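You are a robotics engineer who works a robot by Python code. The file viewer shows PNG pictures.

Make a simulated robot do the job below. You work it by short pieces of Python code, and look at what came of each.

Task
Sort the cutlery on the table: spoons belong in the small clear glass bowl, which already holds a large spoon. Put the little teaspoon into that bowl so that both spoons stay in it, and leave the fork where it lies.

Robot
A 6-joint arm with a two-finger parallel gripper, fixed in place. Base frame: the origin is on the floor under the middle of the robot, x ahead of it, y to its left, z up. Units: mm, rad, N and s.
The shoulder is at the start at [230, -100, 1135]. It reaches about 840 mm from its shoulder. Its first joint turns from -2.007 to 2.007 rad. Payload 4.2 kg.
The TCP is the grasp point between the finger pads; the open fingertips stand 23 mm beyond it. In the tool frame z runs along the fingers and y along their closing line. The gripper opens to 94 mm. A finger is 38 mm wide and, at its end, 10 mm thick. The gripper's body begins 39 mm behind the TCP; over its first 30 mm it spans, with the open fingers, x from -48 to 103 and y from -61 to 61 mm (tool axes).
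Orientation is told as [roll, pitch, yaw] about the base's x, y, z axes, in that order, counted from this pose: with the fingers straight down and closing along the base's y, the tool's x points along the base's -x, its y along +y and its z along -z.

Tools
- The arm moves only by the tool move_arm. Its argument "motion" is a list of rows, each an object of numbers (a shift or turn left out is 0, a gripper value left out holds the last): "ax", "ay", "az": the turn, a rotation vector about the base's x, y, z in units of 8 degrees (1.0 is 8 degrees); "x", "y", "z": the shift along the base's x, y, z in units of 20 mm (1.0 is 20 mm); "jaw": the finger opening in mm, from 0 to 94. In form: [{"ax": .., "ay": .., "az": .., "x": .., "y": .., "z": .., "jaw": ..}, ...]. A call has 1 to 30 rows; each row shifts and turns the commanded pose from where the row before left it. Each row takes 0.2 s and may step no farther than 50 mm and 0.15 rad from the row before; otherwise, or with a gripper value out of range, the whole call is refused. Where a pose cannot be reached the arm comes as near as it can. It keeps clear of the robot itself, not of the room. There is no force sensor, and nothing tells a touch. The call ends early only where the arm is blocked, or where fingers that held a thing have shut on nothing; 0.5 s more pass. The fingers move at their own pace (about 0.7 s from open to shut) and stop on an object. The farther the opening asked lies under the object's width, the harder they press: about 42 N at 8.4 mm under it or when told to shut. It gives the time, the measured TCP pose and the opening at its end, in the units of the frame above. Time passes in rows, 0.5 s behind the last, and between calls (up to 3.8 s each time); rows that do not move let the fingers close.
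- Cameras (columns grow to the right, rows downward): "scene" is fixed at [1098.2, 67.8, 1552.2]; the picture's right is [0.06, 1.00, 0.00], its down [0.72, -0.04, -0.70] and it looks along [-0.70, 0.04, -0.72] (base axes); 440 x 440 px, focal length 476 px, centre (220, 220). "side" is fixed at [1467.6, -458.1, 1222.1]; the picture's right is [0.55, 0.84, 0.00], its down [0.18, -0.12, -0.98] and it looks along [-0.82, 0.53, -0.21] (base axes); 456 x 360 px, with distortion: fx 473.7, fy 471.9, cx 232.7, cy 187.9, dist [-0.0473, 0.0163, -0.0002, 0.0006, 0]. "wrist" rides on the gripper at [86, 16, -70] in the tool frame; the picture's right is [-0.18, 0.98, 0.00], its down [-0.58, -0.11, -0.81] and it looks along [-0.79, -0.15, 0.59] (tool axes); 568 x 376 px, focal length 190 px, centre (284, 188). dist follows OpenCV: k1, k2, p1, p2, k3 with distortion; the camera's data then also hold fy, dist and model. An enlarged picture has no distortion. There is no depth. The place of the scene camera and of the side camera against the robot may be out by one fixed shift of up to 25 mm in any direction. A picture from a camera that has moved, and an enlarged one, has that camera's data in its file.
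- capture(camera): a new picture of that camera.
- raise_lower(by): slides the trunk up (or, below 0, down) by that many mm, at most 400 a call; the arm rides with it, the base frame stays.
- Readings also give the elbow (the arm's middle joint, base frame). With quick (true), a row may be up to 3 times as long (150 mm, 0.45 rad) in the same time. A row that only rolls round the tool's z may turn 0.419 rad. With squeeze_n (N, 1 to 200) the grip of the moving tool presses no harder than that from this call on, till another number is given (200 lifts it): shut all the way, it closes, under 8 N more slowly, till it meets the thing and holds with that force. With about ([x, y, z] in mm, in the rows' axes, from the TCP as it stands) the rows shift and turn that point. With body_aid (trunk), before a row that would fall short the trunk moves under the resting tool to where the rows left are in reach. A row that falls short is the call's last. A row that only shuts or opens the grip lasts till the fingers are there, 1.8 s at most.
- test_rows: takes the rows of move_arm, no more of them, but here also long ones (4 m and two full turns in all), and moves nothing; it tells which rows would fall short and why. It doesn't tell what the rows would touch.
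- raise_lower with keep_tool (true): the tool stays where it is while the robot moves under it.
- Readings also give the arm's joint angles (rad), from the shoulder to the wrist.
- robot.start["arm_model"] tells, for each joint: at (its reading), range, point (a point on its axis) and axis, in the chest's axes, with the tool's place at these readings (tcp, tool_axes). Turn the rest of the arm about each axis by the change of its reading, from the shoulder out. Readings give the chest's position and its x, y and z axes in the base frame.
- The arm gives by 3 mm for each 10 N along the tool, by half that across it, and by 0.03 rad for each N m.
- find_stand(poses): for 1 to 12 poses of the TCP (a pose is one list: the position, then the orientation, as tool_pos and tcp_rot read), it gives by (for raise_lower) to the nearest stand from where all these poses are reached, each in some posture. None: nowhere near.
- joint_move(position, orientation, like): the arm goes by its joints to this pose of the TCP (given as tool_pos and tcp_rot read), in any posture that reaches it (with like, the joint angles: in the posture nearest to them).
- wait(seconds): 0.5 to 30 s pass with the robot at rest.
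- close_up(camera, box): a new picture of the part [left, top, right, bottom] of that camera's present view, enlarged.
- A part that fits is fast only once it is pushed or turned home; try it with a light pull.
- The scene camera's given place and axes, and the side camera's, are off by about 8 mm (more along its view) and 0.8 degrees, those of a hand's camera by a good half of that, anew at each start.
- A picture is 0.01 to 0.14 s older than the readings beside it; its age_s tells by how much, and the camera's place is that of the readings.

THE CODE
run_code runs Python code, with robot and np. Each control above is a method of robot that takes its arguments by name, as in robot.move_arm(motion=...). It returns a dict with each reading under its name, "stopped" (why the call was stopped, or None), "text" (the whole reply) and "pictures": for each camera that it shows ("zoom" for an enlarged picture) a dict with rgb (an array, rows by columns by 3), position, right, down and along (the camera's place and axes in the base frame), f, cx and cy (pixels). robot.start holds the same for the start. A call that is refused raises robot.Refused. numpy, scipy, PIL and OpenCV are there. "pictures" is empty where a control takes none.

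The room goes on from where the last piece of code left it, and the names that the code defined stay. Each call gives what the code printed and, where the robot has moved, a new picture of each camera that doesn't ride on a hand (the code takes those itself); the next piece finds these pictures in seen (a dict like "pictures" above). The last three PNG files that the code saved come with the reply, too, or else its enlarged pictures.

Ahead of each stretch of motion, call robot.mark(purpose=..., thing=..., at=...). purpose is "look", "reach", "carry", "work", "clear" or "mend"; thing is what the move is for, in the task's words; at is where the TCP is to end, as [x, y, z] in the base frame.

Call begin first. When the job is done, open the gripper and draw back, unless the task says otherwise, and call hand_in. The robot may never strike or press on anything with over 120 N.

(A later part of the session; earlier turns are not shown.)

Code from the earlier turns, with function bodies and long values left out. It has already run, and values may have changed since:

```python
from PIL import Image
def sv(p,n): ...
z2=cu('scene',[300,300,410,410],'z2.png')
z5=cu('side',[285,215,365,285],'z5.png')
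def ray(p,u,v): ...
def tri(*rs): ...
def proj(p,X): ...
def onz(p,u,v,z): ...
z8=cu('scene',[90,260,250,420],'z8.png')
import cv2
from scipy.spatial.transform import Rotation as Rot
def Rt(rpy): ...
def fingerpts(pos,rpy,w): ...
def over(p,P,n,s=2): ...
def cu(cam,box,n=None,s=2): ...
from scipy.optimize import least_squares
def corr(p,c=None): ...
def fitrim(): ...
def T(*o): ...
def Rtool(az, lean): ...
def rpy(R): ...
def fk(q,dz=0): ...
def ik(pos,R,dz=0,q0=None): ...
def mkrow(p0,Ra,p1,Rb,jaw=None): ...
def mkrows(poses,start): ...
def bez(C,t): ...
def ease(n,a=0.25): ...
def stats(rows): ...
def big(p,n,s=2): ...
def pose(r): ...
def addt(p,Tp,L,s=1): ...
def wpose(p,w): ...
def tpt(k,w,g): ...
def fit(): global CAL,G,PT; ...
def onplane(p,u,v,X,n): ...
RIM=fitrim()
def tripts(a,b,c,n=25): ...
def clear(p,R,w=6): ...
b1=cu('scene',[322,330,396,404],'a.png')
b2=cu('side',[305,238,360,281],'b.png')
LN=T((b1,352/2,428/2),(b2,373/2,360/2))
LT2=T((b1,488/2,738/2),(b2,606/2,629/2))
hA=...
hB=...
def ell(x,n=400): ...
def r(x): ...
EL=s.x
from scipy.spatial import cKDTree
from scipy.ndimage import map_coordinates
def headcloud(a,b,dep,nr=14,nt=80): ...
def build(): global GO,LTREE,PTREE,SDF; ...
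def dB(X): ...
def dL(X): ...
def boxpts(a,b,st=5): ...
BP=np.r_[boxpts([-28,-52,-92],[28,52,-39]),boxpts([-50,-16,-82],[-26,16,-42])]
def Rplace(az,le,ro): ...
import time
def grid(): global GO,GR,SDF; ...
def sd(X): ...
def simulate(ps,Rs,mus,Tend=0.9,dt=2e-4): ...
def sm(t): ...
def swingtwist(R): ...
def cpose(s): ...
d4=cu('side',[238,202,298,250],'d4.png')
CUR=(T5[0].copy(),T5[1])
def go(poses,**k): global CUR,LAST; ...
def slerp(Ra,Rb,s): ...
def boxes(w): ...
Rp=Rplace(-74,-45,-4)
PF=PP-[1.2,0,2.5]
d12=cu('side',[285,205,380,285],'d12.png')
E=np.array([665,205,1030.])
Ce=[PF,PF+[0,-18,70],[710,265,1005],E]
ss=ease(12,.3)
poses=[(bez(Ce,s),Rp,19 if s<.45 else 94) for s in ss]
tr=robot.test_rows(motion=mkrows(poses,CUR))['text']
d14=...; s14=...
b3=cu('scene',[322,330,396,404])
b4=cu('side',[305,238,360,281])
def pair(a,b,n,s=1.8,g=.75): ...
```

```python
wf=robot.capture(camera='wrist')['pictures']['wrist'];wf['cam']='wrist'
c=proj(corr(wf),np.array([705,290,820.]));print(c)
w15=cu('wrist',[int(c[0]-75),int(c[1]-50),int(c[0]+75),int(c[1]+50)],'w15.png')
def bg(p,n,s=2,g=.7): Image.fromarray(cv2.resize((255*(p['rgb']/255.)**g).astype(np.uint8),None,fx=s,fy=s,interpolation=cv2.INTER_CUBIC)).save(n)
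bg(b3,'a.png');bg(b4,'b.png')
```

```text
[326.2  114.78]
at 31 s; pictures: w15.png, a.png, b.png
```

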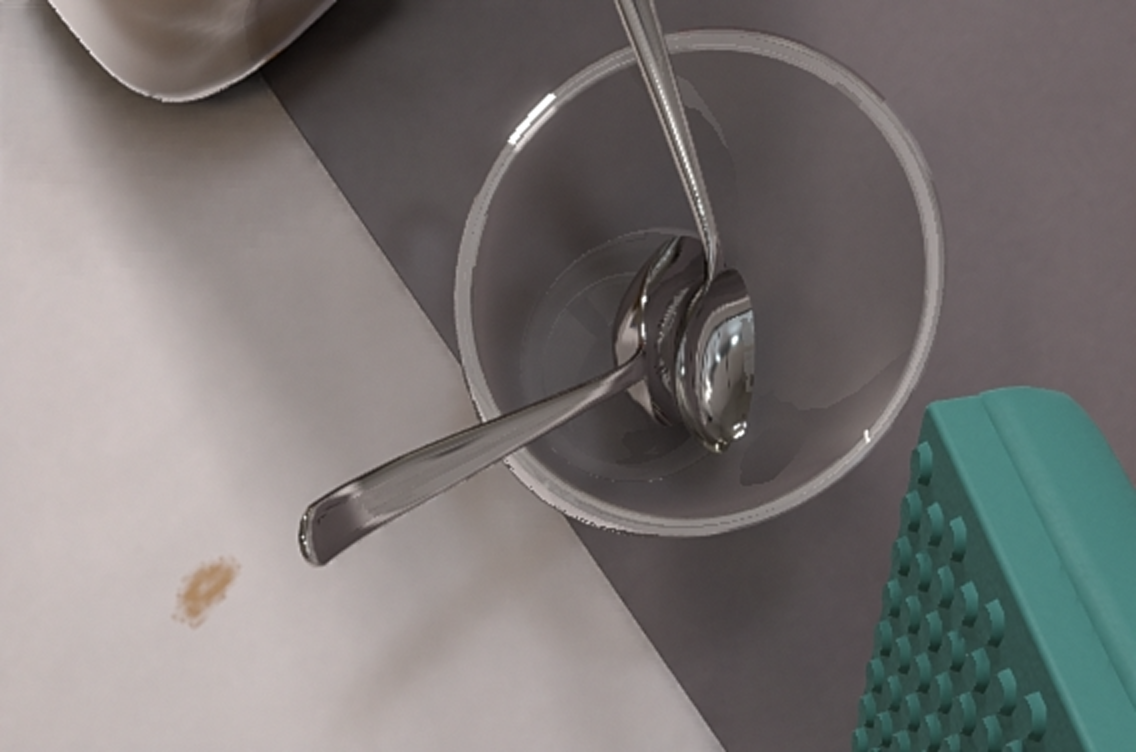

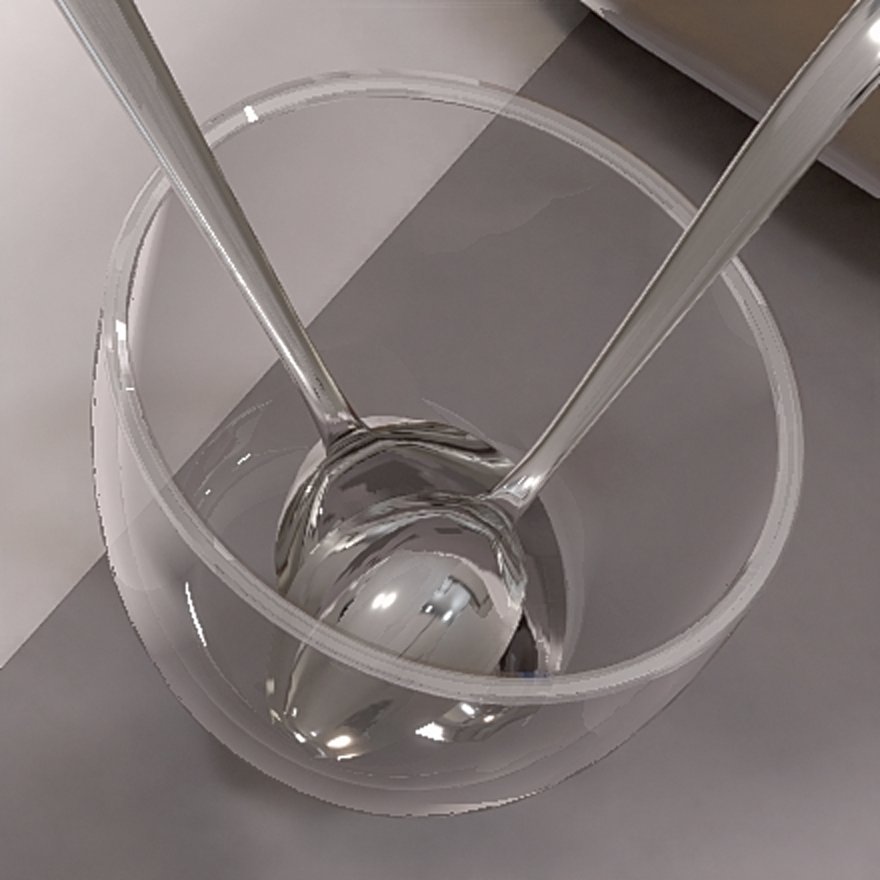

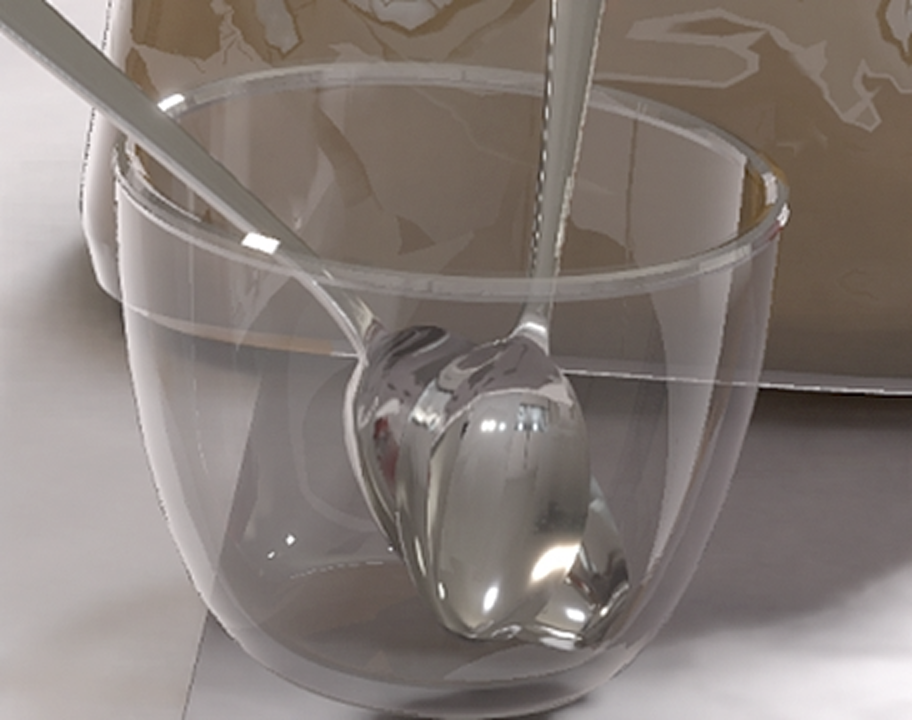

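```python
nA=np.array([(345,432),(400,420),(460,428),(510,460),(550,525),(565,600),(558,665),(530,712),(450,738),(285,570),(295,505)])/2
nB=np.array([(372,350),(420,326),(465,338),(600,490),(625,560),(630,600),(580,646),(520,636),(400,545),(362,460),(357,400)])/2
def egg(x,sh,n=1500):
    t=np.linspace(0,2*np.pi,n);R=Rot.from_euler('ZYX',x[3:6],degrees=True).as_matrix()
    return x[:3]+np.c_[sh[0]*np.cos(t),sh[1]*np.sin(t)*(1-sh[2]*np.cos(t)),0*t]@R.T,R
LE2=T((s14,52,36),(d14,55,88.5))[0]
def r(x):
    o=[]
    for y,views,Le in((x[:6],((b1,hA),(b2,hB)),PT['Lend']),(x[6:12],((b3,nA),(b4,nB)),LE2)):
        E_,R=egg(y,x[12:15])
        for p,pts in views:
            q=proj(corr(p),E_);tg=np.gradient(q,axis=0);tg/=np.linalg.norm(tg,axis=1,keepdims=True)
            for a in pts:
                i=np.linalg.norm(q-a,axis=1).argmin();dd=a-q[i];o.append((tg[i,0]*dd[1]-tg[i,1]*dd[0])/1.5)
        o+=list((y[:3]+R@[x[15],0,x[16]]-Le)/.7)
    return np.array(o)
s=least_squares(r,np.r_[EL[:6],EL[:5],30,27,17.5,.12,-135,10]);x=s.x;print(x,s.cost,np.sqrt(np.diag(np.linalg.inv(s.jac.T@s.jac)))[[5,11]])
Ra=egg(x[:6],x[12:15])[1];Rb=egg(x[6:12],x[12:15])[1];D=Rb@Ra.T
print('total',np.degrees(Rot.from_matrix(D).magnitude()),'long axis',np.degrees(np.arccos(Ra[:,0]@Rb[:,0])),'tilt',np.degrees(np.arccos(D[2,2])))
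```

```text
[ 728.17  313.68  790.08   44.4    47.14    2.14  730.54  312.19  791.86
   44.29   47.28   36.41   26.62   18.24    0.12 -139.15  -10.18] 38.71530312229426 [0.73 1.37]
total 34.34604564464093 long axis 0.1610930881392584 tilt 23.087031039155708
at 31 s; pictures: none, as the robot has not moved
```

```python
d15=cu('side',[285,215,325,247]);s15=cu('scene',[300,300,374,374])
LN2=T((b3,345/2,432/2),(b4,372/2,350/2))[0];print(LN2)
def width(p,A,B,s):
    q=corr(p);u=(B-A)/np.linalg.norm(B-A);X=A+u*s;c=proj(q,X);t=proj(q,X+u)-c;t/=np.linalg.norm(t);n=np.array([-t[1],t[0]])
    k=q['f']/((X-q['position'])@q['along']);o=np.arange(-14,14,.1)*k
    al=np.linspace(-6,6,120)*k
    Pp=c+al[None,:,None]*t+o[:,None,None]*n
    im=np.stack([map_coordinates(p['rgb'][...,i].astype(float),[Pp[...,1]-.5,Pp[...,0]-.5],order=3,mode='constant') for i in range(3)],-1)
    # true mm per strip mm, and view angle round the handle
    v=X-q['position'];v/=np.linalg.norm(v);m=np.cross(u,v);m/=np.linalg.norm(m);sc=k/abs((proj(q,X+m)-c)@n)
    l=np.cross([0,0,1],u);l/=np.linalg.norm(l);up=np.cross(u,l)
    return np.clip(im,0,255).astype(np.uint8),sc,np.degrees(np.arctan2(v@l,-v@up))
rowsI=[]
for st in(14,30):
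    L=[width(p,A,B,st) for p,A,B in((z5,PT['Lend'],LN[0]),(d4,PT['Lend'],LN[0]),(z2,PT['Lend'],LN[0]),(d15,LE2,LN2),(s15,LE2,LN2),(w15,LE2,LN2))]
    print([(round(a[1],3),round(a[2],1)) for a in L]);rowsI.append(np.hstack([a[0] for a in L]))
im=cv2.resize(np.vstack(rowsI),None,fx=2,fy=2,interpolation=cv2.INTER_CUBIC);Image.fromarray(im).save('a.png')
```

```text
[717.92 298.91 812.11]
[(np.float64(1.0), np.float64(73.6)), (np.float64(1.0), np.float64(73.6)), (np.float64(0.998), np.float64(35.2)), (np.float64(0.999), np.float64(71.5)), (np.float64(0.996), np.float64(34.1)), (np.float64(0.974), np.float64(10.0))]
[(np.float64(1.0), np.float64(73.6)), (np.float64(1.0), np.float64(73.6)), (np.float64(0.998), np.float64(35.2)), (np.float64(0.999), np.float64(71.5)), (np.float64(0.996), np.float64(34.1)), (np.float64(0.974), np.float64(10.0))]
at 31 s; pictures: a.png
```

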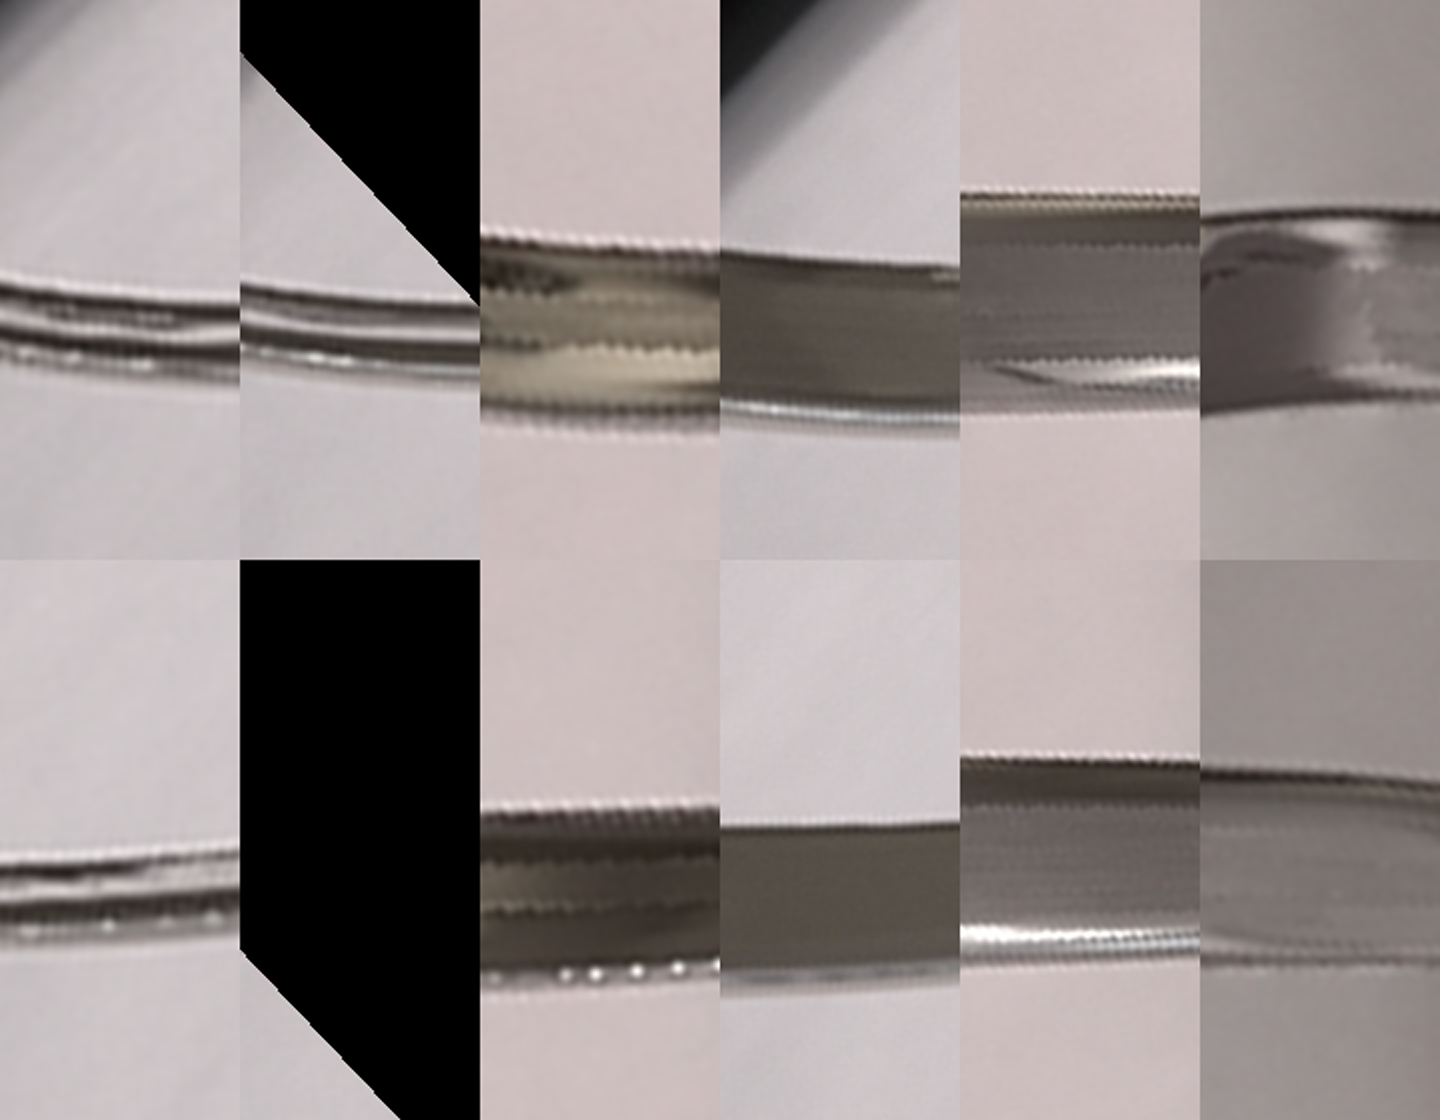

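```python
XF=x.copy()
# bowl SDF table (r,z)
rg,zg=np.meshgrid(np.arange(0,130,.25),np.arange(750,920,.25),indexing='ij')
SB=(PTREE.query(np.c_[rg.ravel(),zg.ravel()])[0]-1.7).reshape(rg.shape);GB=np.stack(list(np.gradient(SB,.25))+[SB],-1)
def sdb(X):
    dx=X[...,:2]-RIM[:2];r_=np.linalg.norm(dx,axis=-1);u=np.stack([r_*4,(X[...,2]-750)*4],-1);i=np.clip(np.rint(u).astype(int),0,[519,679]);g=GB[i[...,0],i[...,1]]
    return g[...,2]+(np.clip(u-i,-.5,.5)*.25*g[...,:2]).sum(-1),np.concatenate([dx/(r_[...,None]+1e-9)*g[...,:1],g[...,1:2]],-1)
def spoon(k):
    hd=headcloud(23*k,15*k,6.5*k,6,26)+[0,0,-1];sx=np.linspace(-25,-117,40)
    hz=np.interp(-sx,[24,34,46,70,90,105,117],[0,2,1.5,-4,-8.5,-10,-8.6]);hw=np.interp(-sx,[24,55,85,117],[1,1.6,3.2,3.8])
    hn=np.r_[np.c_[sx,hw,hz],np.c_[sx,-hw,hz]]*k
    m=np.r_[np.full(len(hd),.55/len(hd)),np.r_[hw+1,hw+1]/(2*(hw+1).sum())*.45];P_=np.r_[hd,hn];c=m@P_;B=P_-c
    I=np.einsum('i,ij,ij',m,B,B)*np.eye(3)-np.einsum('i,ij,ik->jk',m,B,B)+np.eye(3)*40
    return dict(B=B,c=c,Ii=np.linalg.inv(I),m=k**2.5,nh=len(hd))
SPt,SPl=spoon(1),spoon(1.16)
gg=np.stack(np.meshgrid(np.arange(-36,36,.5),np.arange(-26,26,.5),np.arange(-16,10,.5),indexing='ij'),-1)
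GL=[]
for dep in(0,3,7.5):
    cl=np.concatenate([headcloud(26.6,17.4,d_,40,300)+[0,0,-1] for d_ in np.linspace(dep,7.5,4)])
    S_=(cKDTree(cl).query(gg.reshape(-1,3))[0]-1).reshape(gg.shape[:3]);GL.append(np.stack(list(np.gradient(S_,.5))+[S_],-1))
GL=np.array(GL)
def sdl(Y,k):
    u=(Y-[-36,-26,-16])*2;i=np.clip(np.rint(u).astype(int),0,[143,103,51]);g=GL[k[:,None],i[...,0],i[...,1],i[...,2]]
    return g[...,3]+(np.clip(u-i,-.5,.5)*.5*g[...,:3]).sum(-1),g[...,:3]
def sim2(st,mu,kk,Tend,ext=None,dt=1.5e-4):
    xs_=[a.copy() for a in st[0]];Rs=[a.copy() for a in st[1]];N=len(mu);vs=[np.zeros((N,3)) for _ in xs_];ws=[np.zeros((N,3)) for _ in xs_];SP=(SPt,SPl)
    def force(d,n,u,i):
        n=n/(np.linalg.norm(n,axis=1,keepdims=True)+1e-6);un=(u*n).sum(1);ut=u-un[:,None]*n
        return np.maximum(0,3e4*(1-d)*(1-un/60))[:,None]*(n-mu[i,None]*ut/(np.linalg.norm(ut,axis=1,keepdims=True)+.7))
    for it in range(int(Tend/dt)):
        F=np.zeros((2,N,3));M=np.zeros((2,N,3));rs=[]
        for b in(0,1):
            r_=SP[b]['B']@Rs[b].transpose(0,2,1);rs.append(r_);d,n=sdb(xs_[b][:,None]+r_);i,j=np.nonzero(d<1);rr=r_[i,j]
            f=force(d[i,j],n[i,j],vs[b][i]+np.cross(ws[b][i],rr),i);np.add.at(F[b],i,f);np.add.at(M[b],i,np.cross(rr,f))
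        r1=rs[0][:,:SPt['nh']]+(xs_[0]-xs_[1])[:,None];d,n=sdl(r1@Rs[1]+SPl['c'],kk);i,j=np.nonzero(d<1);ra=rs[0][i,j];rb=r1[i,j]
        f=force(d[i,j],np.einsum('nij,nj->ni',Rs[1][i],n[i,j]),vs[0][i]+np.cross(ws[0][i],ra)-vs[1][i]-np.cross(ws[1][i],rb),i)
        np.add.at(F[0],i,f);np.add.at(M[0],i,np.cross(ra,f));np.add.at(F[1],i,-f);np.add.at(M[1],i,-np.cross(rb,f))
        if ext: ext(it*dt,xs_,Rs,vs,ws,F,M)
        for b in(0,1):
            vs[b]+=dt*(F[b]/SP[b]['m']-[0,0,9810]-vs[b]);ws[b]+=dt*(np.einsum('nij,nj->ni',Rs[b],np.einsum('nji,nj->ni',Rs[b],M[b])@SP[b]['Ii'])/SP[b]['m']-4*ws[b])
            xs_[b]+=dt*vs[b];Rs[b]=Rot.from_rotvec(ws[b]*dt).as_matrix()@Rs[b]
    return xs_,Rs
def teapose(tip,end,roll):
    d_=tip-end;R=Rot.from_euler('ZYX',[np.arctan2(d_[1],d_[0]),np.arcsin(-d_[2]/np.linalg.norm(d_)),np.radians(roll)]).as_matrix()@Rot.from_euler('y',np.arctan2(8,140)).as_matrix()
    return tip+R@(SPt['c']-[24,0,0]),R
mu=np.array([.15,.3,.5,.8]*3);kk=np.repeat([0,1,2],4);N=12
xt,Rt_=teapose(np.array([749.8,289,783.5]),np.array([687.6,373.6,874.7]),-30)
st0=([np.tile(xt,(N,1)),np.tile(XF[6:9]+Rb@SPl['c'],(N,1))],[np.tile(Rt_,(N,1,1)),np.tile(Rb,(N,1,1))])
def show(n,st):
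    print(n,'turn',np.degrees(Rot.from_matrix(st[1][1]@Ra.T).magnitude()).round(),'tea az',np.degrees(np.arctan2(-st[1][0][:,1,0],-st[1][0][:,0,0])).round(),'tea com z',st[0][0][:,2].round())
t=time.time();st1=sim2(st0,mu,kk,.6);show('rest',st1)
def extB(t,xs_,Rs,vs,ws,F,M):
    ax=Rs[1][:,:,0];ro=np.arctan2(Rs[1][:,2,1],Rs[1][:,2,2]);r0=np.arctan2(st1[1][1][:,2,1],st1[1][1][:,2,2])
    M[1]+=ax*(3e6*(r0*(1-min(1,t/.6))-ro)-2e4*(ws[1]*ax).sum(1))[:,None]
sB_=sim2(st1,mu,kk,.8,extB);show('B held',sB_);show('B',sim2(sB_,mu,kk,1.0))
def extA(t,xs_,Rs,vs,ws,F,M):
    r_=Rs[0]@(np.array([-105,0,-10])-SPt['c']);p_=xs_[0]+r_;n=np.array([-.62,-.78,0]);pen=(np.array([693,366,0])@n+45*min(1,t/.9)-2)-p_@n
    f=np.maximum(0,pen*1e4)[:,None]*n;F[0]+=f;M[0]+=np.cross(r_,f)
sA_=sim2(st1,mu,kk,1.0,extA);show('A held',sA_);show('A',sim2(sA_,mu,kk,.8));print(time.time()-t)
```

```text
rest turn [36. 36. 32. 30. 37. 41. 34. 31. 38. 41. 34. 31.] tea az [128. 125. 125. 126. 131. 126. 126. 126. 131. 126. 126. 126.] tea com z [813. 814. 815. 815. 813. 813. 814. 814. 813. 813. 814. 814.]
B held turn [3. 3. 1. 1. 1. 1. 1. 1. 1. 1. 1. 1.] tea az [133. 128. 130. 129. 144. 133. 130. 130. 145. 133. 131. 130.] tea com z [815. 816. 818. 818. 815. 817. 818. 818. 815. 817. 818. 818.]
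B turn [18. 20. 25. 18. 20. 34. 27. 17. 21. 35. 28. 17.] tea az [142. 128. 130. 129. 150. 134. 131. 130. 152. 134. 131. 130.] tea com z [813. 814. 815. 816. 813. 813. 814. 816. 813. 813. 814. 816.]
A held turn [30. 27. 26. 28. 38. 37. 38. 37. 29. 44. 45. 45.] tea az [157. 157. 157. 157. 157. 155. 156. 156. 160. 157. 155. 156.] tea com z [812. 814. 814. 814. 812. 812. 813. 813. 812. 812. 812. 812.]
A turn [28. 24. 24. 23. 36. 37. 38. 37. 29. 43. 44. 45.] tea az [158. 157. 157. 157. 158. 156. 156. 157. 160. 157. 155. 156.] tea com z [812. 814. 814. 814. 812. 812. 812. 813. 812. 812. 812. 812.]
22.862013339996338
at 31 s; pictures: none, as the robot has not moved
```

```python
for tg in(-12,-24):
    def extB(t,xs_,Rs,vs,ws,F,M):
        ax=Rs[1][:,:,0];ro=np.arctan2(Rs[1][:,2,1],Rs[1][:,2,2]);r0=np.arctan2(st1[1][1][:,2,1],st1[1][1][:,2,2])
        M[1]+=ax*(3e6*(r0+(np.radians(tg)-r0)*min(1,t/.8)-ro)-2e4*(ws[1]*ax).sum(1))[:,None]
    sB_=sim2(st1,mu,kk,1.0,extB);show('held %d'%tg,sB_);show('free',sim2(sB_,mu,kk,1.0))
# handle centre line in three cameras
def planeX(pairs,A,B,s):
    u=(B-A)/np.linalg.norm(B-A);X=A+u*s;l=np.cross([0,0,1],u);l/=np.linalg.norm(l);up=np.cross(u,l);rowsA=[];rhs=[]
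    for p,offmm in pairs:
        q=corr(p);c=proj(q,X);t=proj(q,X+u)-c;t/=np.linalg.norm(t);n=np.array([-t[1],t[0]]);k=q['f']/((X-q['position'])@q['along'])
        rowsA.append([(proj(q,X+l)-c)@n/k,(proj(q,X+up)-c)@n/k]);rhs.append(offmm)
    a=np.linalg.lstsq(np.array(rowsA),np.array(rhs),rcond=None)[0];return X+a[0]*l+a[1]*up
H14=planeX([(d15,(347-280)/20),(s15,(304-280)/20)],LE2,LN2,14);H30=planeX([(d15,(910-840)/20),(s15,(861-840)/20)],LE2,LN2,30)
LTn=XF[6:9]+Rb@[26.6,0,0];print(LE2,H14,H30,LN2,LTn)
ua=(LTn-H14);ua/=np.linalg.norm(ua);print(ua,np.degrees(np.arcsin(ua[2])),np.degrees(np.arctan2(ua[1],ua[0])))
print('wrist check',2*proj(corr(w15),np.array([LE2,LN2,PT['stain']])),'seen (303,540),(642,362),(205,590)')
```

```text
held -12 turn [14. 13. 11. 11. 13. 12. 11. 11. 13. 12. 11. 11.] tea az [136. 130. 132. 131. 146. 136. 133. 132. 147. 137. 134. 132.] tea com z [816. 817. 820. 819. 816. 819. 819. 819. 816. 819. 819. 819.]
free turn [19. 24. 29. 22. 25. 33. 32. 23. 23. 35. 33. 25.] tea az [139. 131. 131. 132. 151. 138. 132. 132. 151. 138. 132. 132.] tea com z [813. 813. 814. 816. 813. 813. 814. 816. 813. 813. 814. 815.]
held -24 turn [26. 24. 23. 22. 25. 23. 23. 22. 25. 23. 23. 22.] tea az [141. 134. 135. 134. 158. 140. 136. 134. 157. 140. 137. 134.] tea com z [818. 819. 821. 821. 817. 820. 821. 821. 817. 820. 821. 821.]
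free turn [19. 29. 28. 19. 25. 33. 34. 22. 27. 36. 36. 22.] tea az [141. 133. 133. 135. 159. 140. 136. 133. 160. 141. 136. 134.] tea com z [813. 813. 814. 817. 813. 813. 814. 816. 813. 813. 814. 816.]
[654.73 246.34 888.66] [659.76 252.12 876.23] [668.37 259.77 865.12] [717.92 298.91 812.11] [743.46 324.79 772.31]
[ 0.55  0.48 -0.68] -43.151587448099384 40.96299779492553
wrist check [[297.12 533.21]
 [630.17 351.74]
 [200.88 586.19]] seen (303,540),(642,362),(205,590)
at 31 s; pictures: none, as the robot has not moved
```

```python
e2=np.array([-np.sin(np.radians(44)),np.cos(np.radians(44)),0])
for sh in(0,5,9):
    y0=(st1[0][1]+st1[1][1]@(np.array([0,0,0])-SPl['c']))@e2;g0=(st1[0][1]+st1[1][1]@(np.array([-120,0,-11])-SPl['c']))@e2
    def extB(t,xs_,Rs,vs,ws,F,M):
        k=min(1,t/.7);ax=Rs[1][:,:,0];ro=np.arctan2(Rs[1][:,2,1],Rs[1][:,2,2]);r0=np.arctan2(st1[1][1][:,2,1],st1[1][1][:,2,2])
        M[1]+=ax*(3e6*(r0*(1-k)-ro)-2e4*(ws[1]*ax).sum(1))[:,None]
        for loc,tg in(([0,0,0],y0+(2.7-sh)*k),([-120,0,-11],g0-3*k)):
            r_=Rs[1]@(np.array(loc)-SPl['c']);f=(1e4*(tg-(xs_[1]+r_)@e2)-60*(vs[1]+np.cross(ws[1],r_))@e2)[:,None]*e2;F[1]+=f;M[1]+=np.cross(r_,f)
    sB_=sim2(st1,mu,kk,.9,extB);show('held %d'%sh,sB_);show('free',sim2(sB_,mu,kk,1.0))
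l0=np.cross([0,0,1],ua);l0/=np.linalg.norm(l0);n0=np.cross(ua,l0)
def Rgrip(roll,ang=42):
    Q=Rot.from_rotvec(ua*np.radians(roll)).as_matrix();a=np.radians(ang)
    z=Q@(ua*np.cos(a)-n0*np.sin(a));y=Q@l0;return np.stack([np.cross(y,z),y,z],1)
HG=H14+[0.5,-0.5,-2.5]
for roll in(34,0):
    R=Rgrip(roll);p=HG-R[:,2]*9;print(p,ik(p,R,0,[-.6,1.1,1.3,0,.6,.5]),'rim',dB(p+boxpts([-19,-28,-39],[19,28,23],3)@R.T).min(),clear(p,R,30)['bag'])
R=Rgrip(34);GL_=HG-R[:,2]*9
print(np.degrees(Rot.from_matrix(R@CUR[1].T).magnitude()))
Cg=[CUR[0],GL_-R[:,2]*100,GL_-R[:,2]*50,GL_]
ap=[(bez(Cg,s),slerp(CUR[1],R,min(1,s/.78)),30) for s in ease(19,.2)]
q=np.array([-.26,.82,1.63,-.89,.42,2.08])
for p,Rr_,j in ap:
    q,e=ik(p,Rr_,0,q);print(p.round(),q,round(e),clear(p,Rr_,30)['bag'],((LE2-p)@Rr_).round())
stats(mkrows(ap,CUR));print(robot.test_rows(motion=mkrows(ap+[(HG-Rgrip(0)[:,2]*9,Rgrip(0))],CUR))['text'])
```

```text
held 0 turn [2. 1. 1. 1. 1. 1. 1. 1. 1. 1. 1. 1.] tea az [132. 128. 130. 130. 144. 133. 131. 131. 145. 133. 131. 131.] tea com z [815. 817. 818. 818. 815. 817. 818. 818. 815. 817. 818. 818.]
free turn [20. 26. 27. 17. 18. 34. 27. 19. 20. 36. 20. 19.] tea az [138. 129. 130. 130. 149. 134. 130. 131. 151. 135. 130. 131.] tea com z [813. 813. 815. 816. 813. 813. 814. 816. 813. 813. 815. 815.]
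held 5 turn [2. 3. 2. 2. 3. 4. 3. 3. 3. 4. 3. 3.] tea az [137. 128. 127. 127. 136. 129. 128. 128. 137. 129. 128. 128.] tea com z [815. 817. 818. 818. 816. 817. 818. 817. 816. 817. 817. 817.]
free turn [20. 27. 25. 18. 26. 32. 25. 15. 24. 35. 24. 16.] tea az [144. 128. 128. 128. 144. 130. 128. 128. 145. 131. 128. 128.] tea com z [813. 814. 815. 816. 813. 813. 815. 816. 813. 813. 815. 816.]
held 9 turn [5. 5. 5. 5. 5. 6. 5. 5. 6. 6. 6. 5.] tea az [141. 129. 125. 126. 140. 129. 126. 126. 143. 129. 125. 126.] tea com z [815. 817. 818. 817. 815. 817. 818. 817. 815. 816. 817. 817.]
free turn [15. 21. 21. 18. 18. 23. 22. 18. 19. 25. 22. 20.] tea az [144. 130. 127. 127. 151. 131. 127. 127. 147. 131. 127. 127.] tea com z [814. 815. 816. 816. 813. 814. 815. 815. 813. 814. 815. 815.]
[661.36 248.12 881.95] (array([-0.49,  1.08,  1.44, -0.47,  0.49,  0.46]), np.float64(2.394333742002999e-13)) rim 27.975644673893807 ('fing', 98)
[659.68 251.12 882.7 ] (array([-0.68,  1.04,  1.44, -0.  ,  0.58, -0.03]), np.float64(9.097164110612607e-13)) rim 28.049599165656907 ('body', 89)
92.76030710432988
[ 665.  205. 1029.] [-0.26  0.82  1.62 -0.89  0.43  2.06] 0 ('handle', 149) [-68.  -8. 129.]
[ 666.  205. 1024.] [-0.26  0.83  1.61 -0.88  0.44  2.01] 0 ('handle', 147) [-64. -11. 126.]
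[ 667.  206. 1017.] [-0.27  0.85  1.59 -0.88  0.46  1.93] 0 ('handle', 143) [-57. -14. 122.]
[ 668.  208. 1007.] [-0.27  0.88  1.56 -0.87  0.49  1.81] 0 ('handle', 139) [-47. -17. 115.]
[669. 209. 997.] [-0.29  0.9   1.54 -0.85  0.52  1.68] 0 ('handle', 134) [-36. -18. 107.]
[669. 211. 986.] [-0.3   0.92  1.52 -0.82  0.54  1.54] 0 ('handle', 130) [-27. -18. 100.]
[669. 214. 976.] [-0.32  0.94  1.5  -0.79  0.56  1.41] 0 ('handle', 127) [-18. -17.  91.]
[669. 216. 966.] [-0.33  0.95  1.48 -0.76  0.57  1.27] 0 ('handle', 125) [-11. -14.  83.]
[669. 219. 957.] [-0.35  0.96  1.48 -0.72  0.58  1.13] 0 ('handle', 124) [ -5. -11.  73.]
[668. 222. 947.] [-0.37  0.98  1.47 -0.67  0.58  0.99] 0 ('handle', 126) [-1. -8. 64.]
[668. 226. 938.] [-0.4   0.99  1.47 -0.62  0.58  0.85] 0 ('handle', 128) [ 3. -5. 54.]
[667. 229. 928.] [-0.42  0.99  1.47 -0.57  0.57  0.7 ] 0 ('fing', 124) [ 5. -2. 45.]
[666. 233. 919.] [-0.44  1.    1.47 -0.52  0.55  0.56] 0 ('fing', 119) [ 6.  1. 35.]
[665. 236. 910.] [-0.46  1.01  1.48 -0.49  0.53  0.45] 0 ('fing', 115) [ 7.  3. 25.]
[664. 240. 901.] [-0.47  1.03  1.47 -0.48  0.52  0.45] 0 ('fing', 109) [ 7.  3. 15.]
[663. 244. 893.] [-0.48  1.05  1.46 -0.48  0.5   0.45] 0 ('fing', 105) [7. 3. 6.]
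[662. 246. 887.] [-0.48  1.07  1.45 -0.47  0.5   0.45] 0 ('fing', 101) [ 7.  3. -1.]
[662. 248. 883.] [-0.49  1.08  1.44 -0.47  0.49  0.46] 0 ('fing', 99) [ 7.  3. -5.]
[661. 248. 882.] [-0.49  1.08  1.44 -0.47  0.49  0.46] 0 ('fing', 98) [ 7.  3. -6.]
19 10.685633265476257 0.13645853388564125
every row is in reach
at 31 s; pictures: scene, side
```

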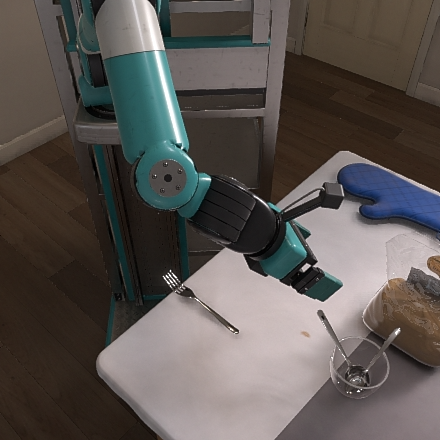

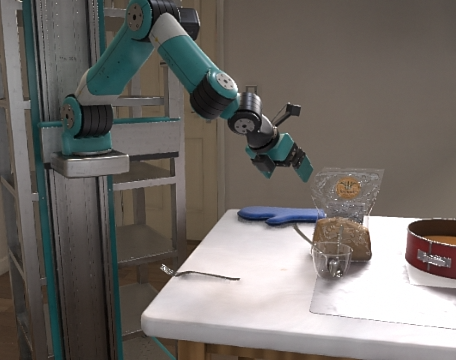

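```python
robot.mark(purpose='mend',thing='large spoon',at=GL_.tolist())
r15=go(ap)
T15=pose(r15)
w16=cu('wrist',[170,50,430,250],'w16.png')
d16=cu('side',[270,195,365,285],'d16.png')
s16=cu('scene',[290,280,415,405],'s16.png')
for p in(w16,d16,s16): print(2*proj(corr(p),T15[0]+np.array([tpt(('f',a,b),30,G) for a in(1,-1) for b in(-1,1)])@T15[1].T).round())
print(2*proj(corr(w16),np.array([LE2,H14,H30])+[.5,-.5,-2.5]))
```

```text
19 10.685633265476257 0.13645853388564125
time: 34.9
tool_pos: [661.1, 249.1, 880.3]
tcp_rot: [0.425, 0.006, 0.284]
gripper_width: 29.9
joint angles: [-0.489, 1.082, 0.0, 1.442, -0.473, 0.483, 0.459]
elbow: [518.7, 51.9, 1267.0]
joints allow a turn about the tool's z of: [2.443, -3.316]
trunk travel left (down, up): [-730.0, 260.0]
chest position: [229.9, 0.2, 1134.4]
chest axes: [[1.0, 0.0, -0.0001], [0.0, 1.0, 0.0], [0.0001, 0.0, 1.0]]
cmd [661.36 248.12 881.95] [0.42, 0.008, 0.286]
[[412. 314.]
 [616. 282.]
 [466. 464.]
 [628. 442.]]
[[224. 346.]
 [280. 282.]
 [328. 374.]
 [382. 308.]]
[[146. 260.]
 [260. 198.]
 [216. 386.]
 [334. 320.]]
[[534.71 490.36]
 [531.07 453.33]
 [538.66 441.35]]
at 35 s; pictures: scene, side, w16.png, d16.png, s16.png
```

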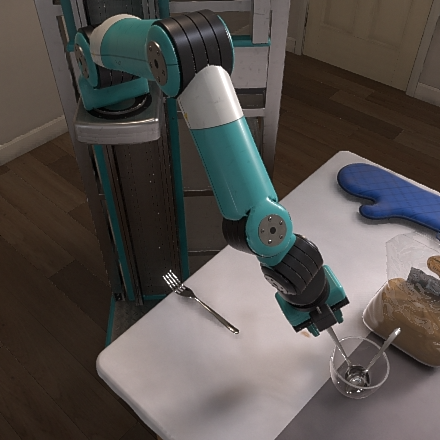

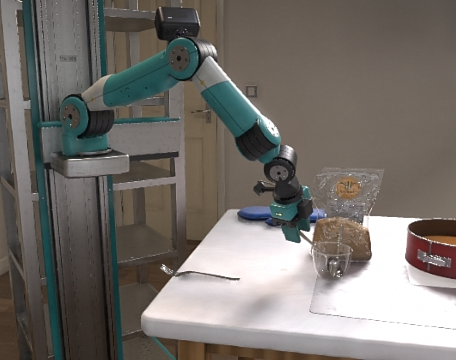

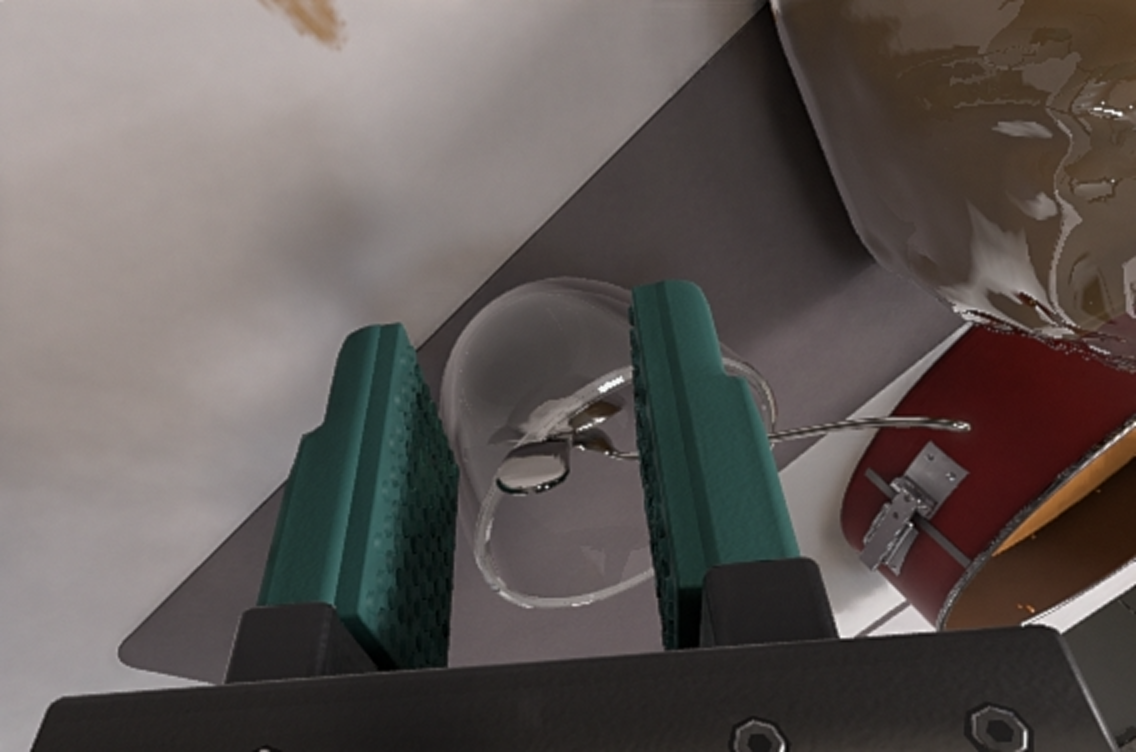

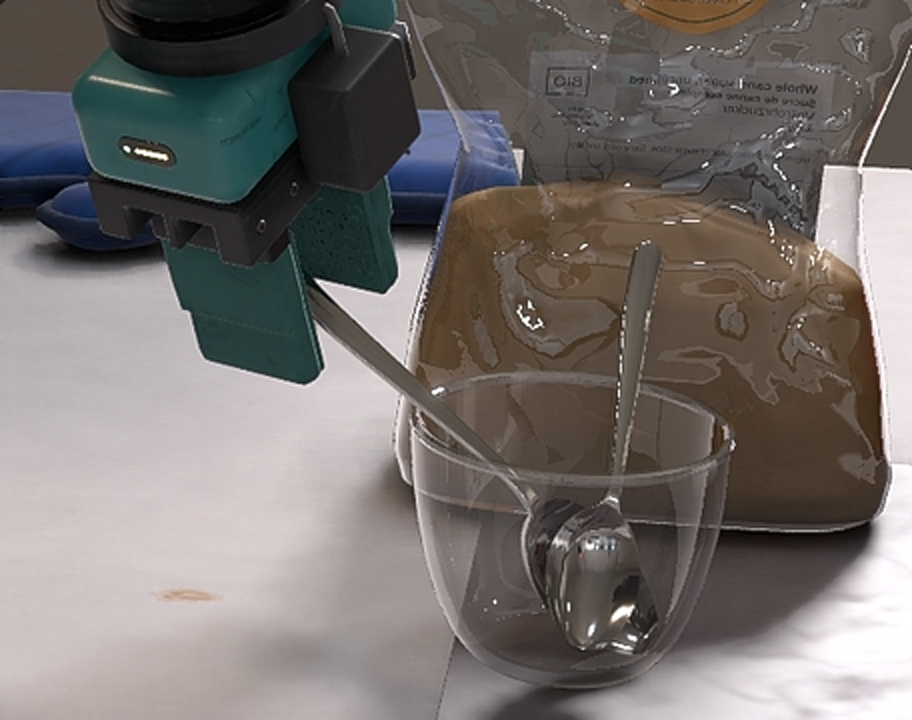

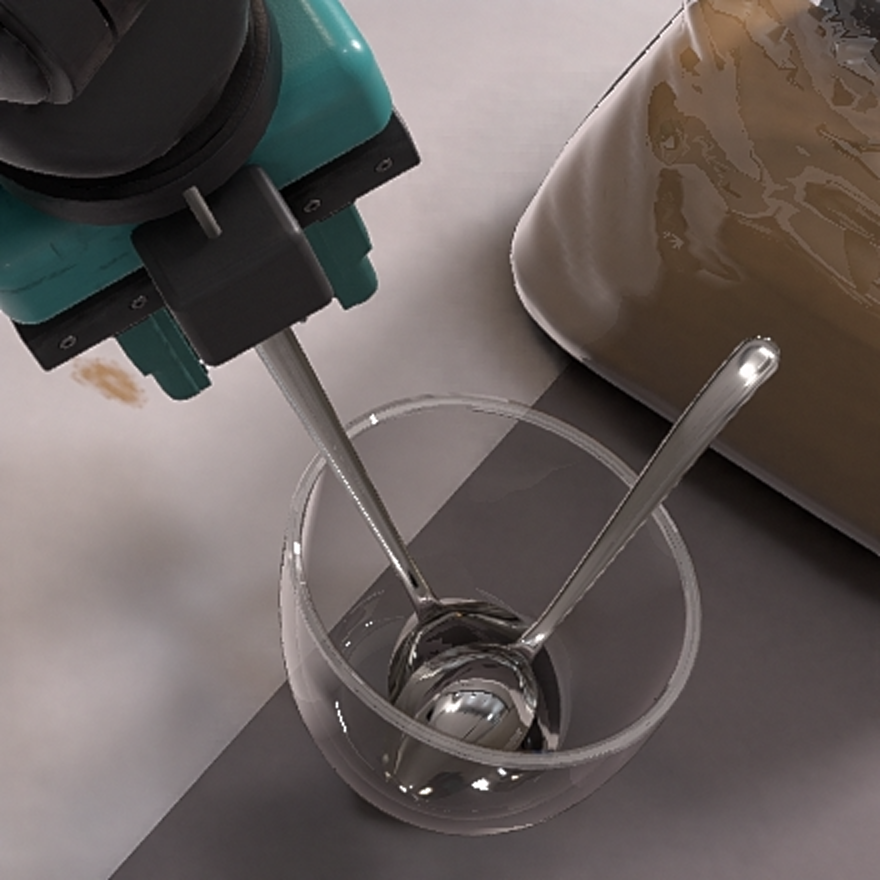

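```python
RG=CUR[1]
robot.mark(purpose='mend',thing='large spoon',at=GL_.tolist())
r16=go([(GL_,RG,0)],squeeze_n=6)
w17=cu('wrist',[170,50,430,250],'w17.png')
d17=cu('side',[270,195,365,285],'d17.png')
s17=cu('scene',[290,280,415,405],'s17.png')
```

```text
1 0.0 0.0
time: 36.8
tool_pos: [661.1, 250.4, 880.8]
tcp_rot: [0.422, 0.008, 0.286]
gripper_width: 10.7
joint angles: [-0.487, 1.084, 0.0, 1.436, -0.476, 0.49, 0.457]
elbow: [518.7, 51.9, 1267.0]
joints allow a turn about the tool's z of: [2.443, -3.316]
trunk travel left (down, up): [-730.0, 260.0]
chest position: [229.9, 0.2, 1134.4]
chest axes: [[1.0, 0.0, -0.0001], [0.0, 1.0, 0.0], [0.0001, 0.0, 1.0]]
cmd [661.36 248.12 881.95] [0.42, 0.008, 0.286]
at 37 s; pictures: scene, side, w17.png, d17.png, s17.png
```

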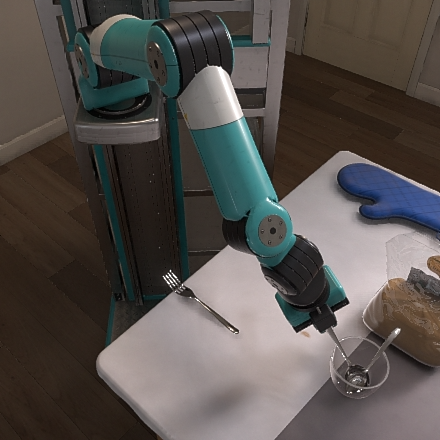

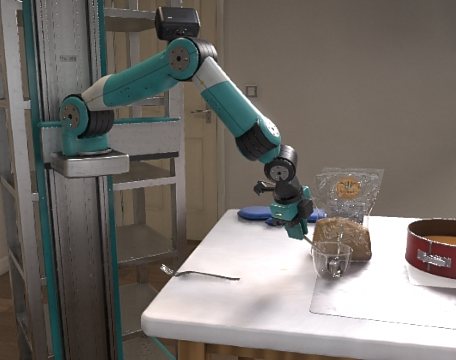

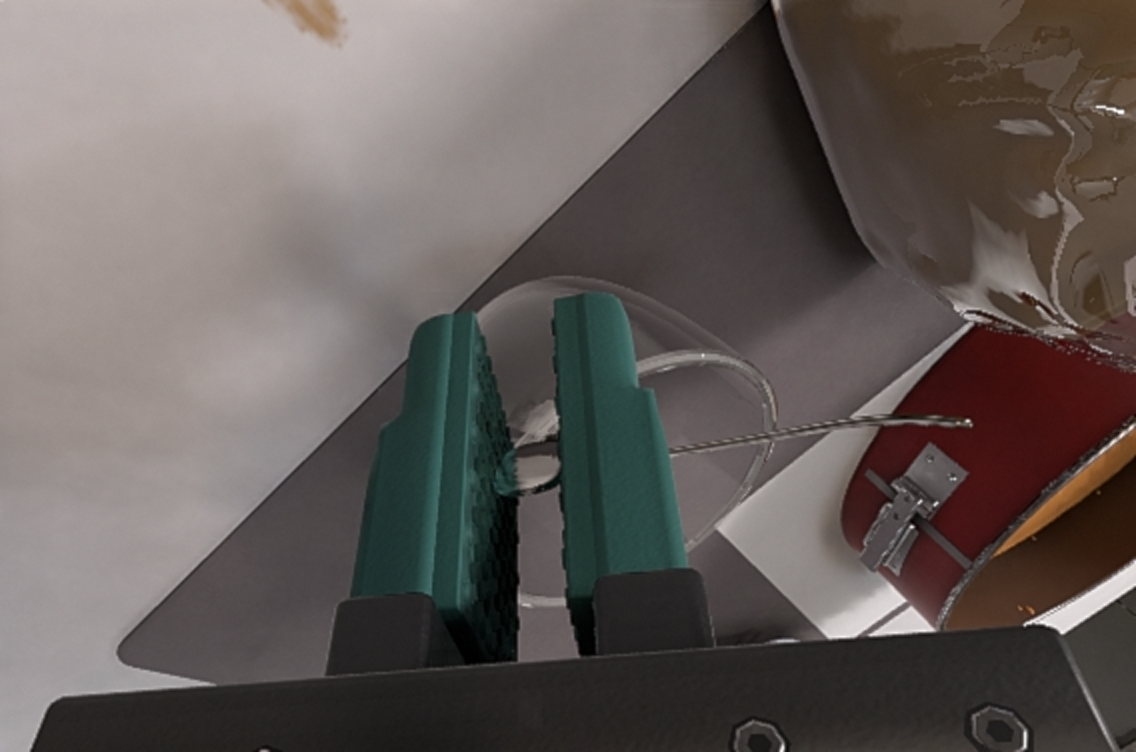

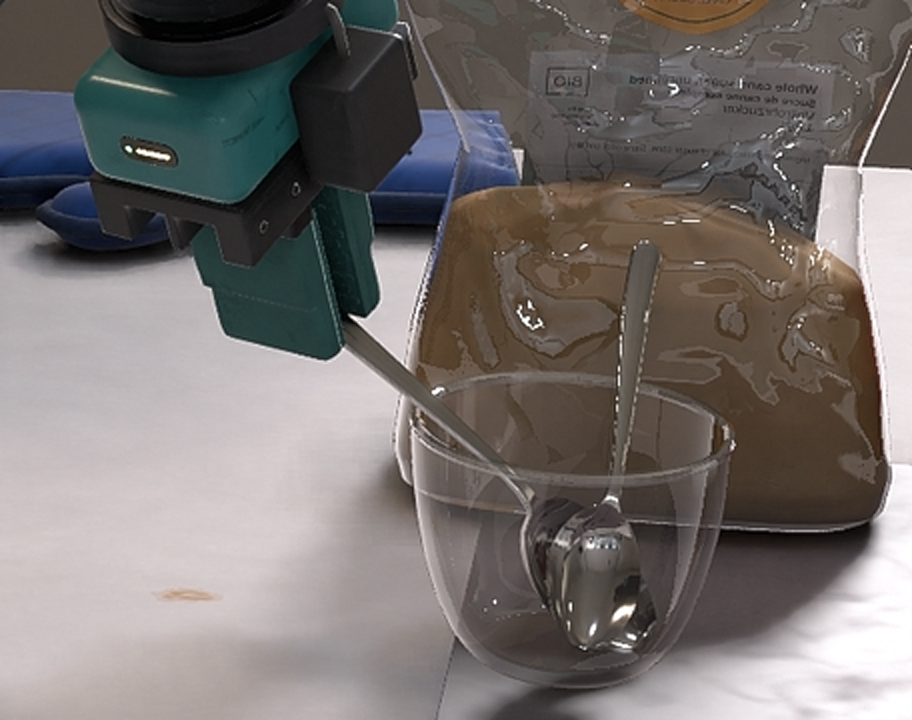

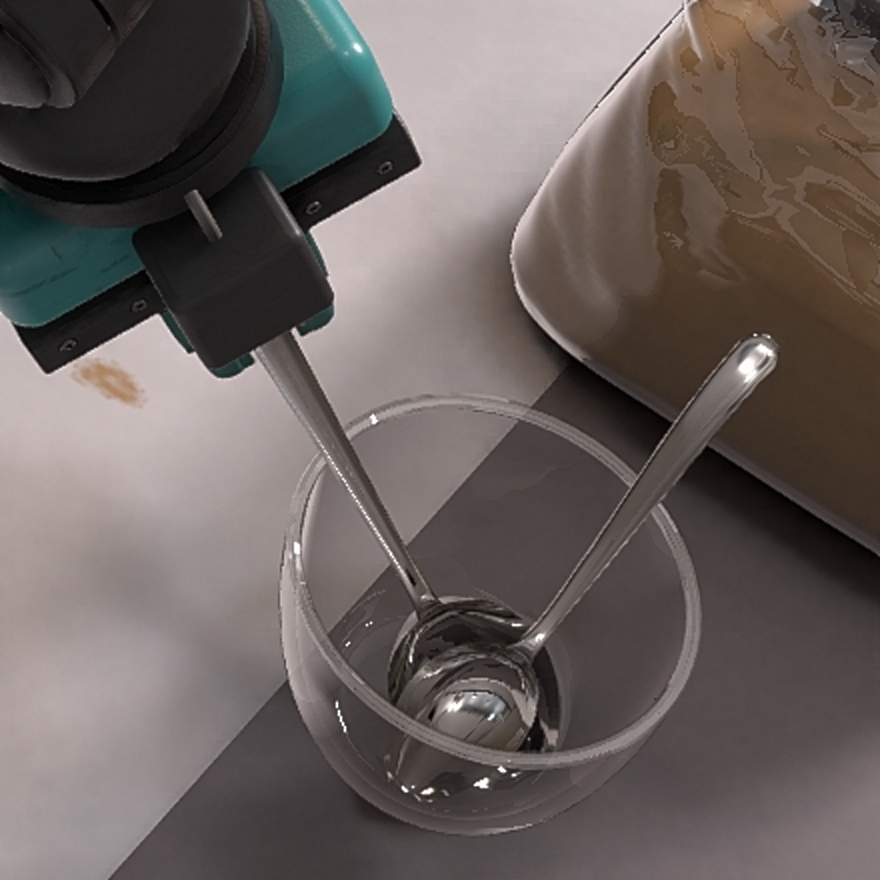

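```python
off=np.array([.5,-.5,-2.5])
Hl=(H14-XF[6:9])@Rb            # grip point in the spoon's frame
H0=XF[:3]+Ra@Hl                # where that point was at the start
Ry=Rot.from_rotvec([0,0,-7.5/92]).as_matrix()
Dm=Ry@Ra@Rb.T;Ht=H0-Ra[:,0]*1.5+[0,0,1.2]
print(H14,H0,Ht,'head',Ht-Ry@Ra@Hl,'tip',Ht+Ry@Ra@(np.array([26.6,0,0])-Hl))
poses=[]
for s in ease(9,.3):
    Ds=slerp(np.eye(3),Dm,s);Hs=H14+(Ht-H14)*s+off
    poses.append((Hs+Ds@(GL_-HG),Ds@RG))
robot.mark(purpose='mend',thing='large spoon',at=poses[-1][0].tolist())
r17=go(poses)
w18=cu('wrist',[170,50,430,250],'w18.png')
d18=cu('side',[270,195,365,285],'d18.png')
s18=cu('scene',[290,280,415,405],'s18.png')
```

```text
[659.76 252.12 876.23] [661.47 247.29 873.03] [660.74 246.58 875.33] head [732.62 307.32 792.38] tip [746.54 318.88 772.88]
9 0.4697459302462265 0.08561789708386332
time: 39.0
tool_pos: [660.7, 246.0, 880.5]
tcp_rot: [0.034, -0.102, 0.67]
gripper_width: 11.1
joint angles: [-0.66, 1.033, 0.0, 1.466, -0.04, 0.541, 0.01]
elbow: [483.8, 98.1, 1285.3]
joints allow a turn about the tool's z of: [2.967, -2.967]
trunk travel left (down, up): [-730.0, 260.0]
chest position: [229.9, 0.2, 1134.4]
chest axes: [[1.0, 0.0, -0.0001], [0.0, 1.0, 0.0], [0.0001, 0.0, 1.0]]
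cmd [660.73 245.32 881.78] [0.031, -0.097, 0.669]
at 39 s; pictures: scene, side, w18.png, d18.png, s18.png
```

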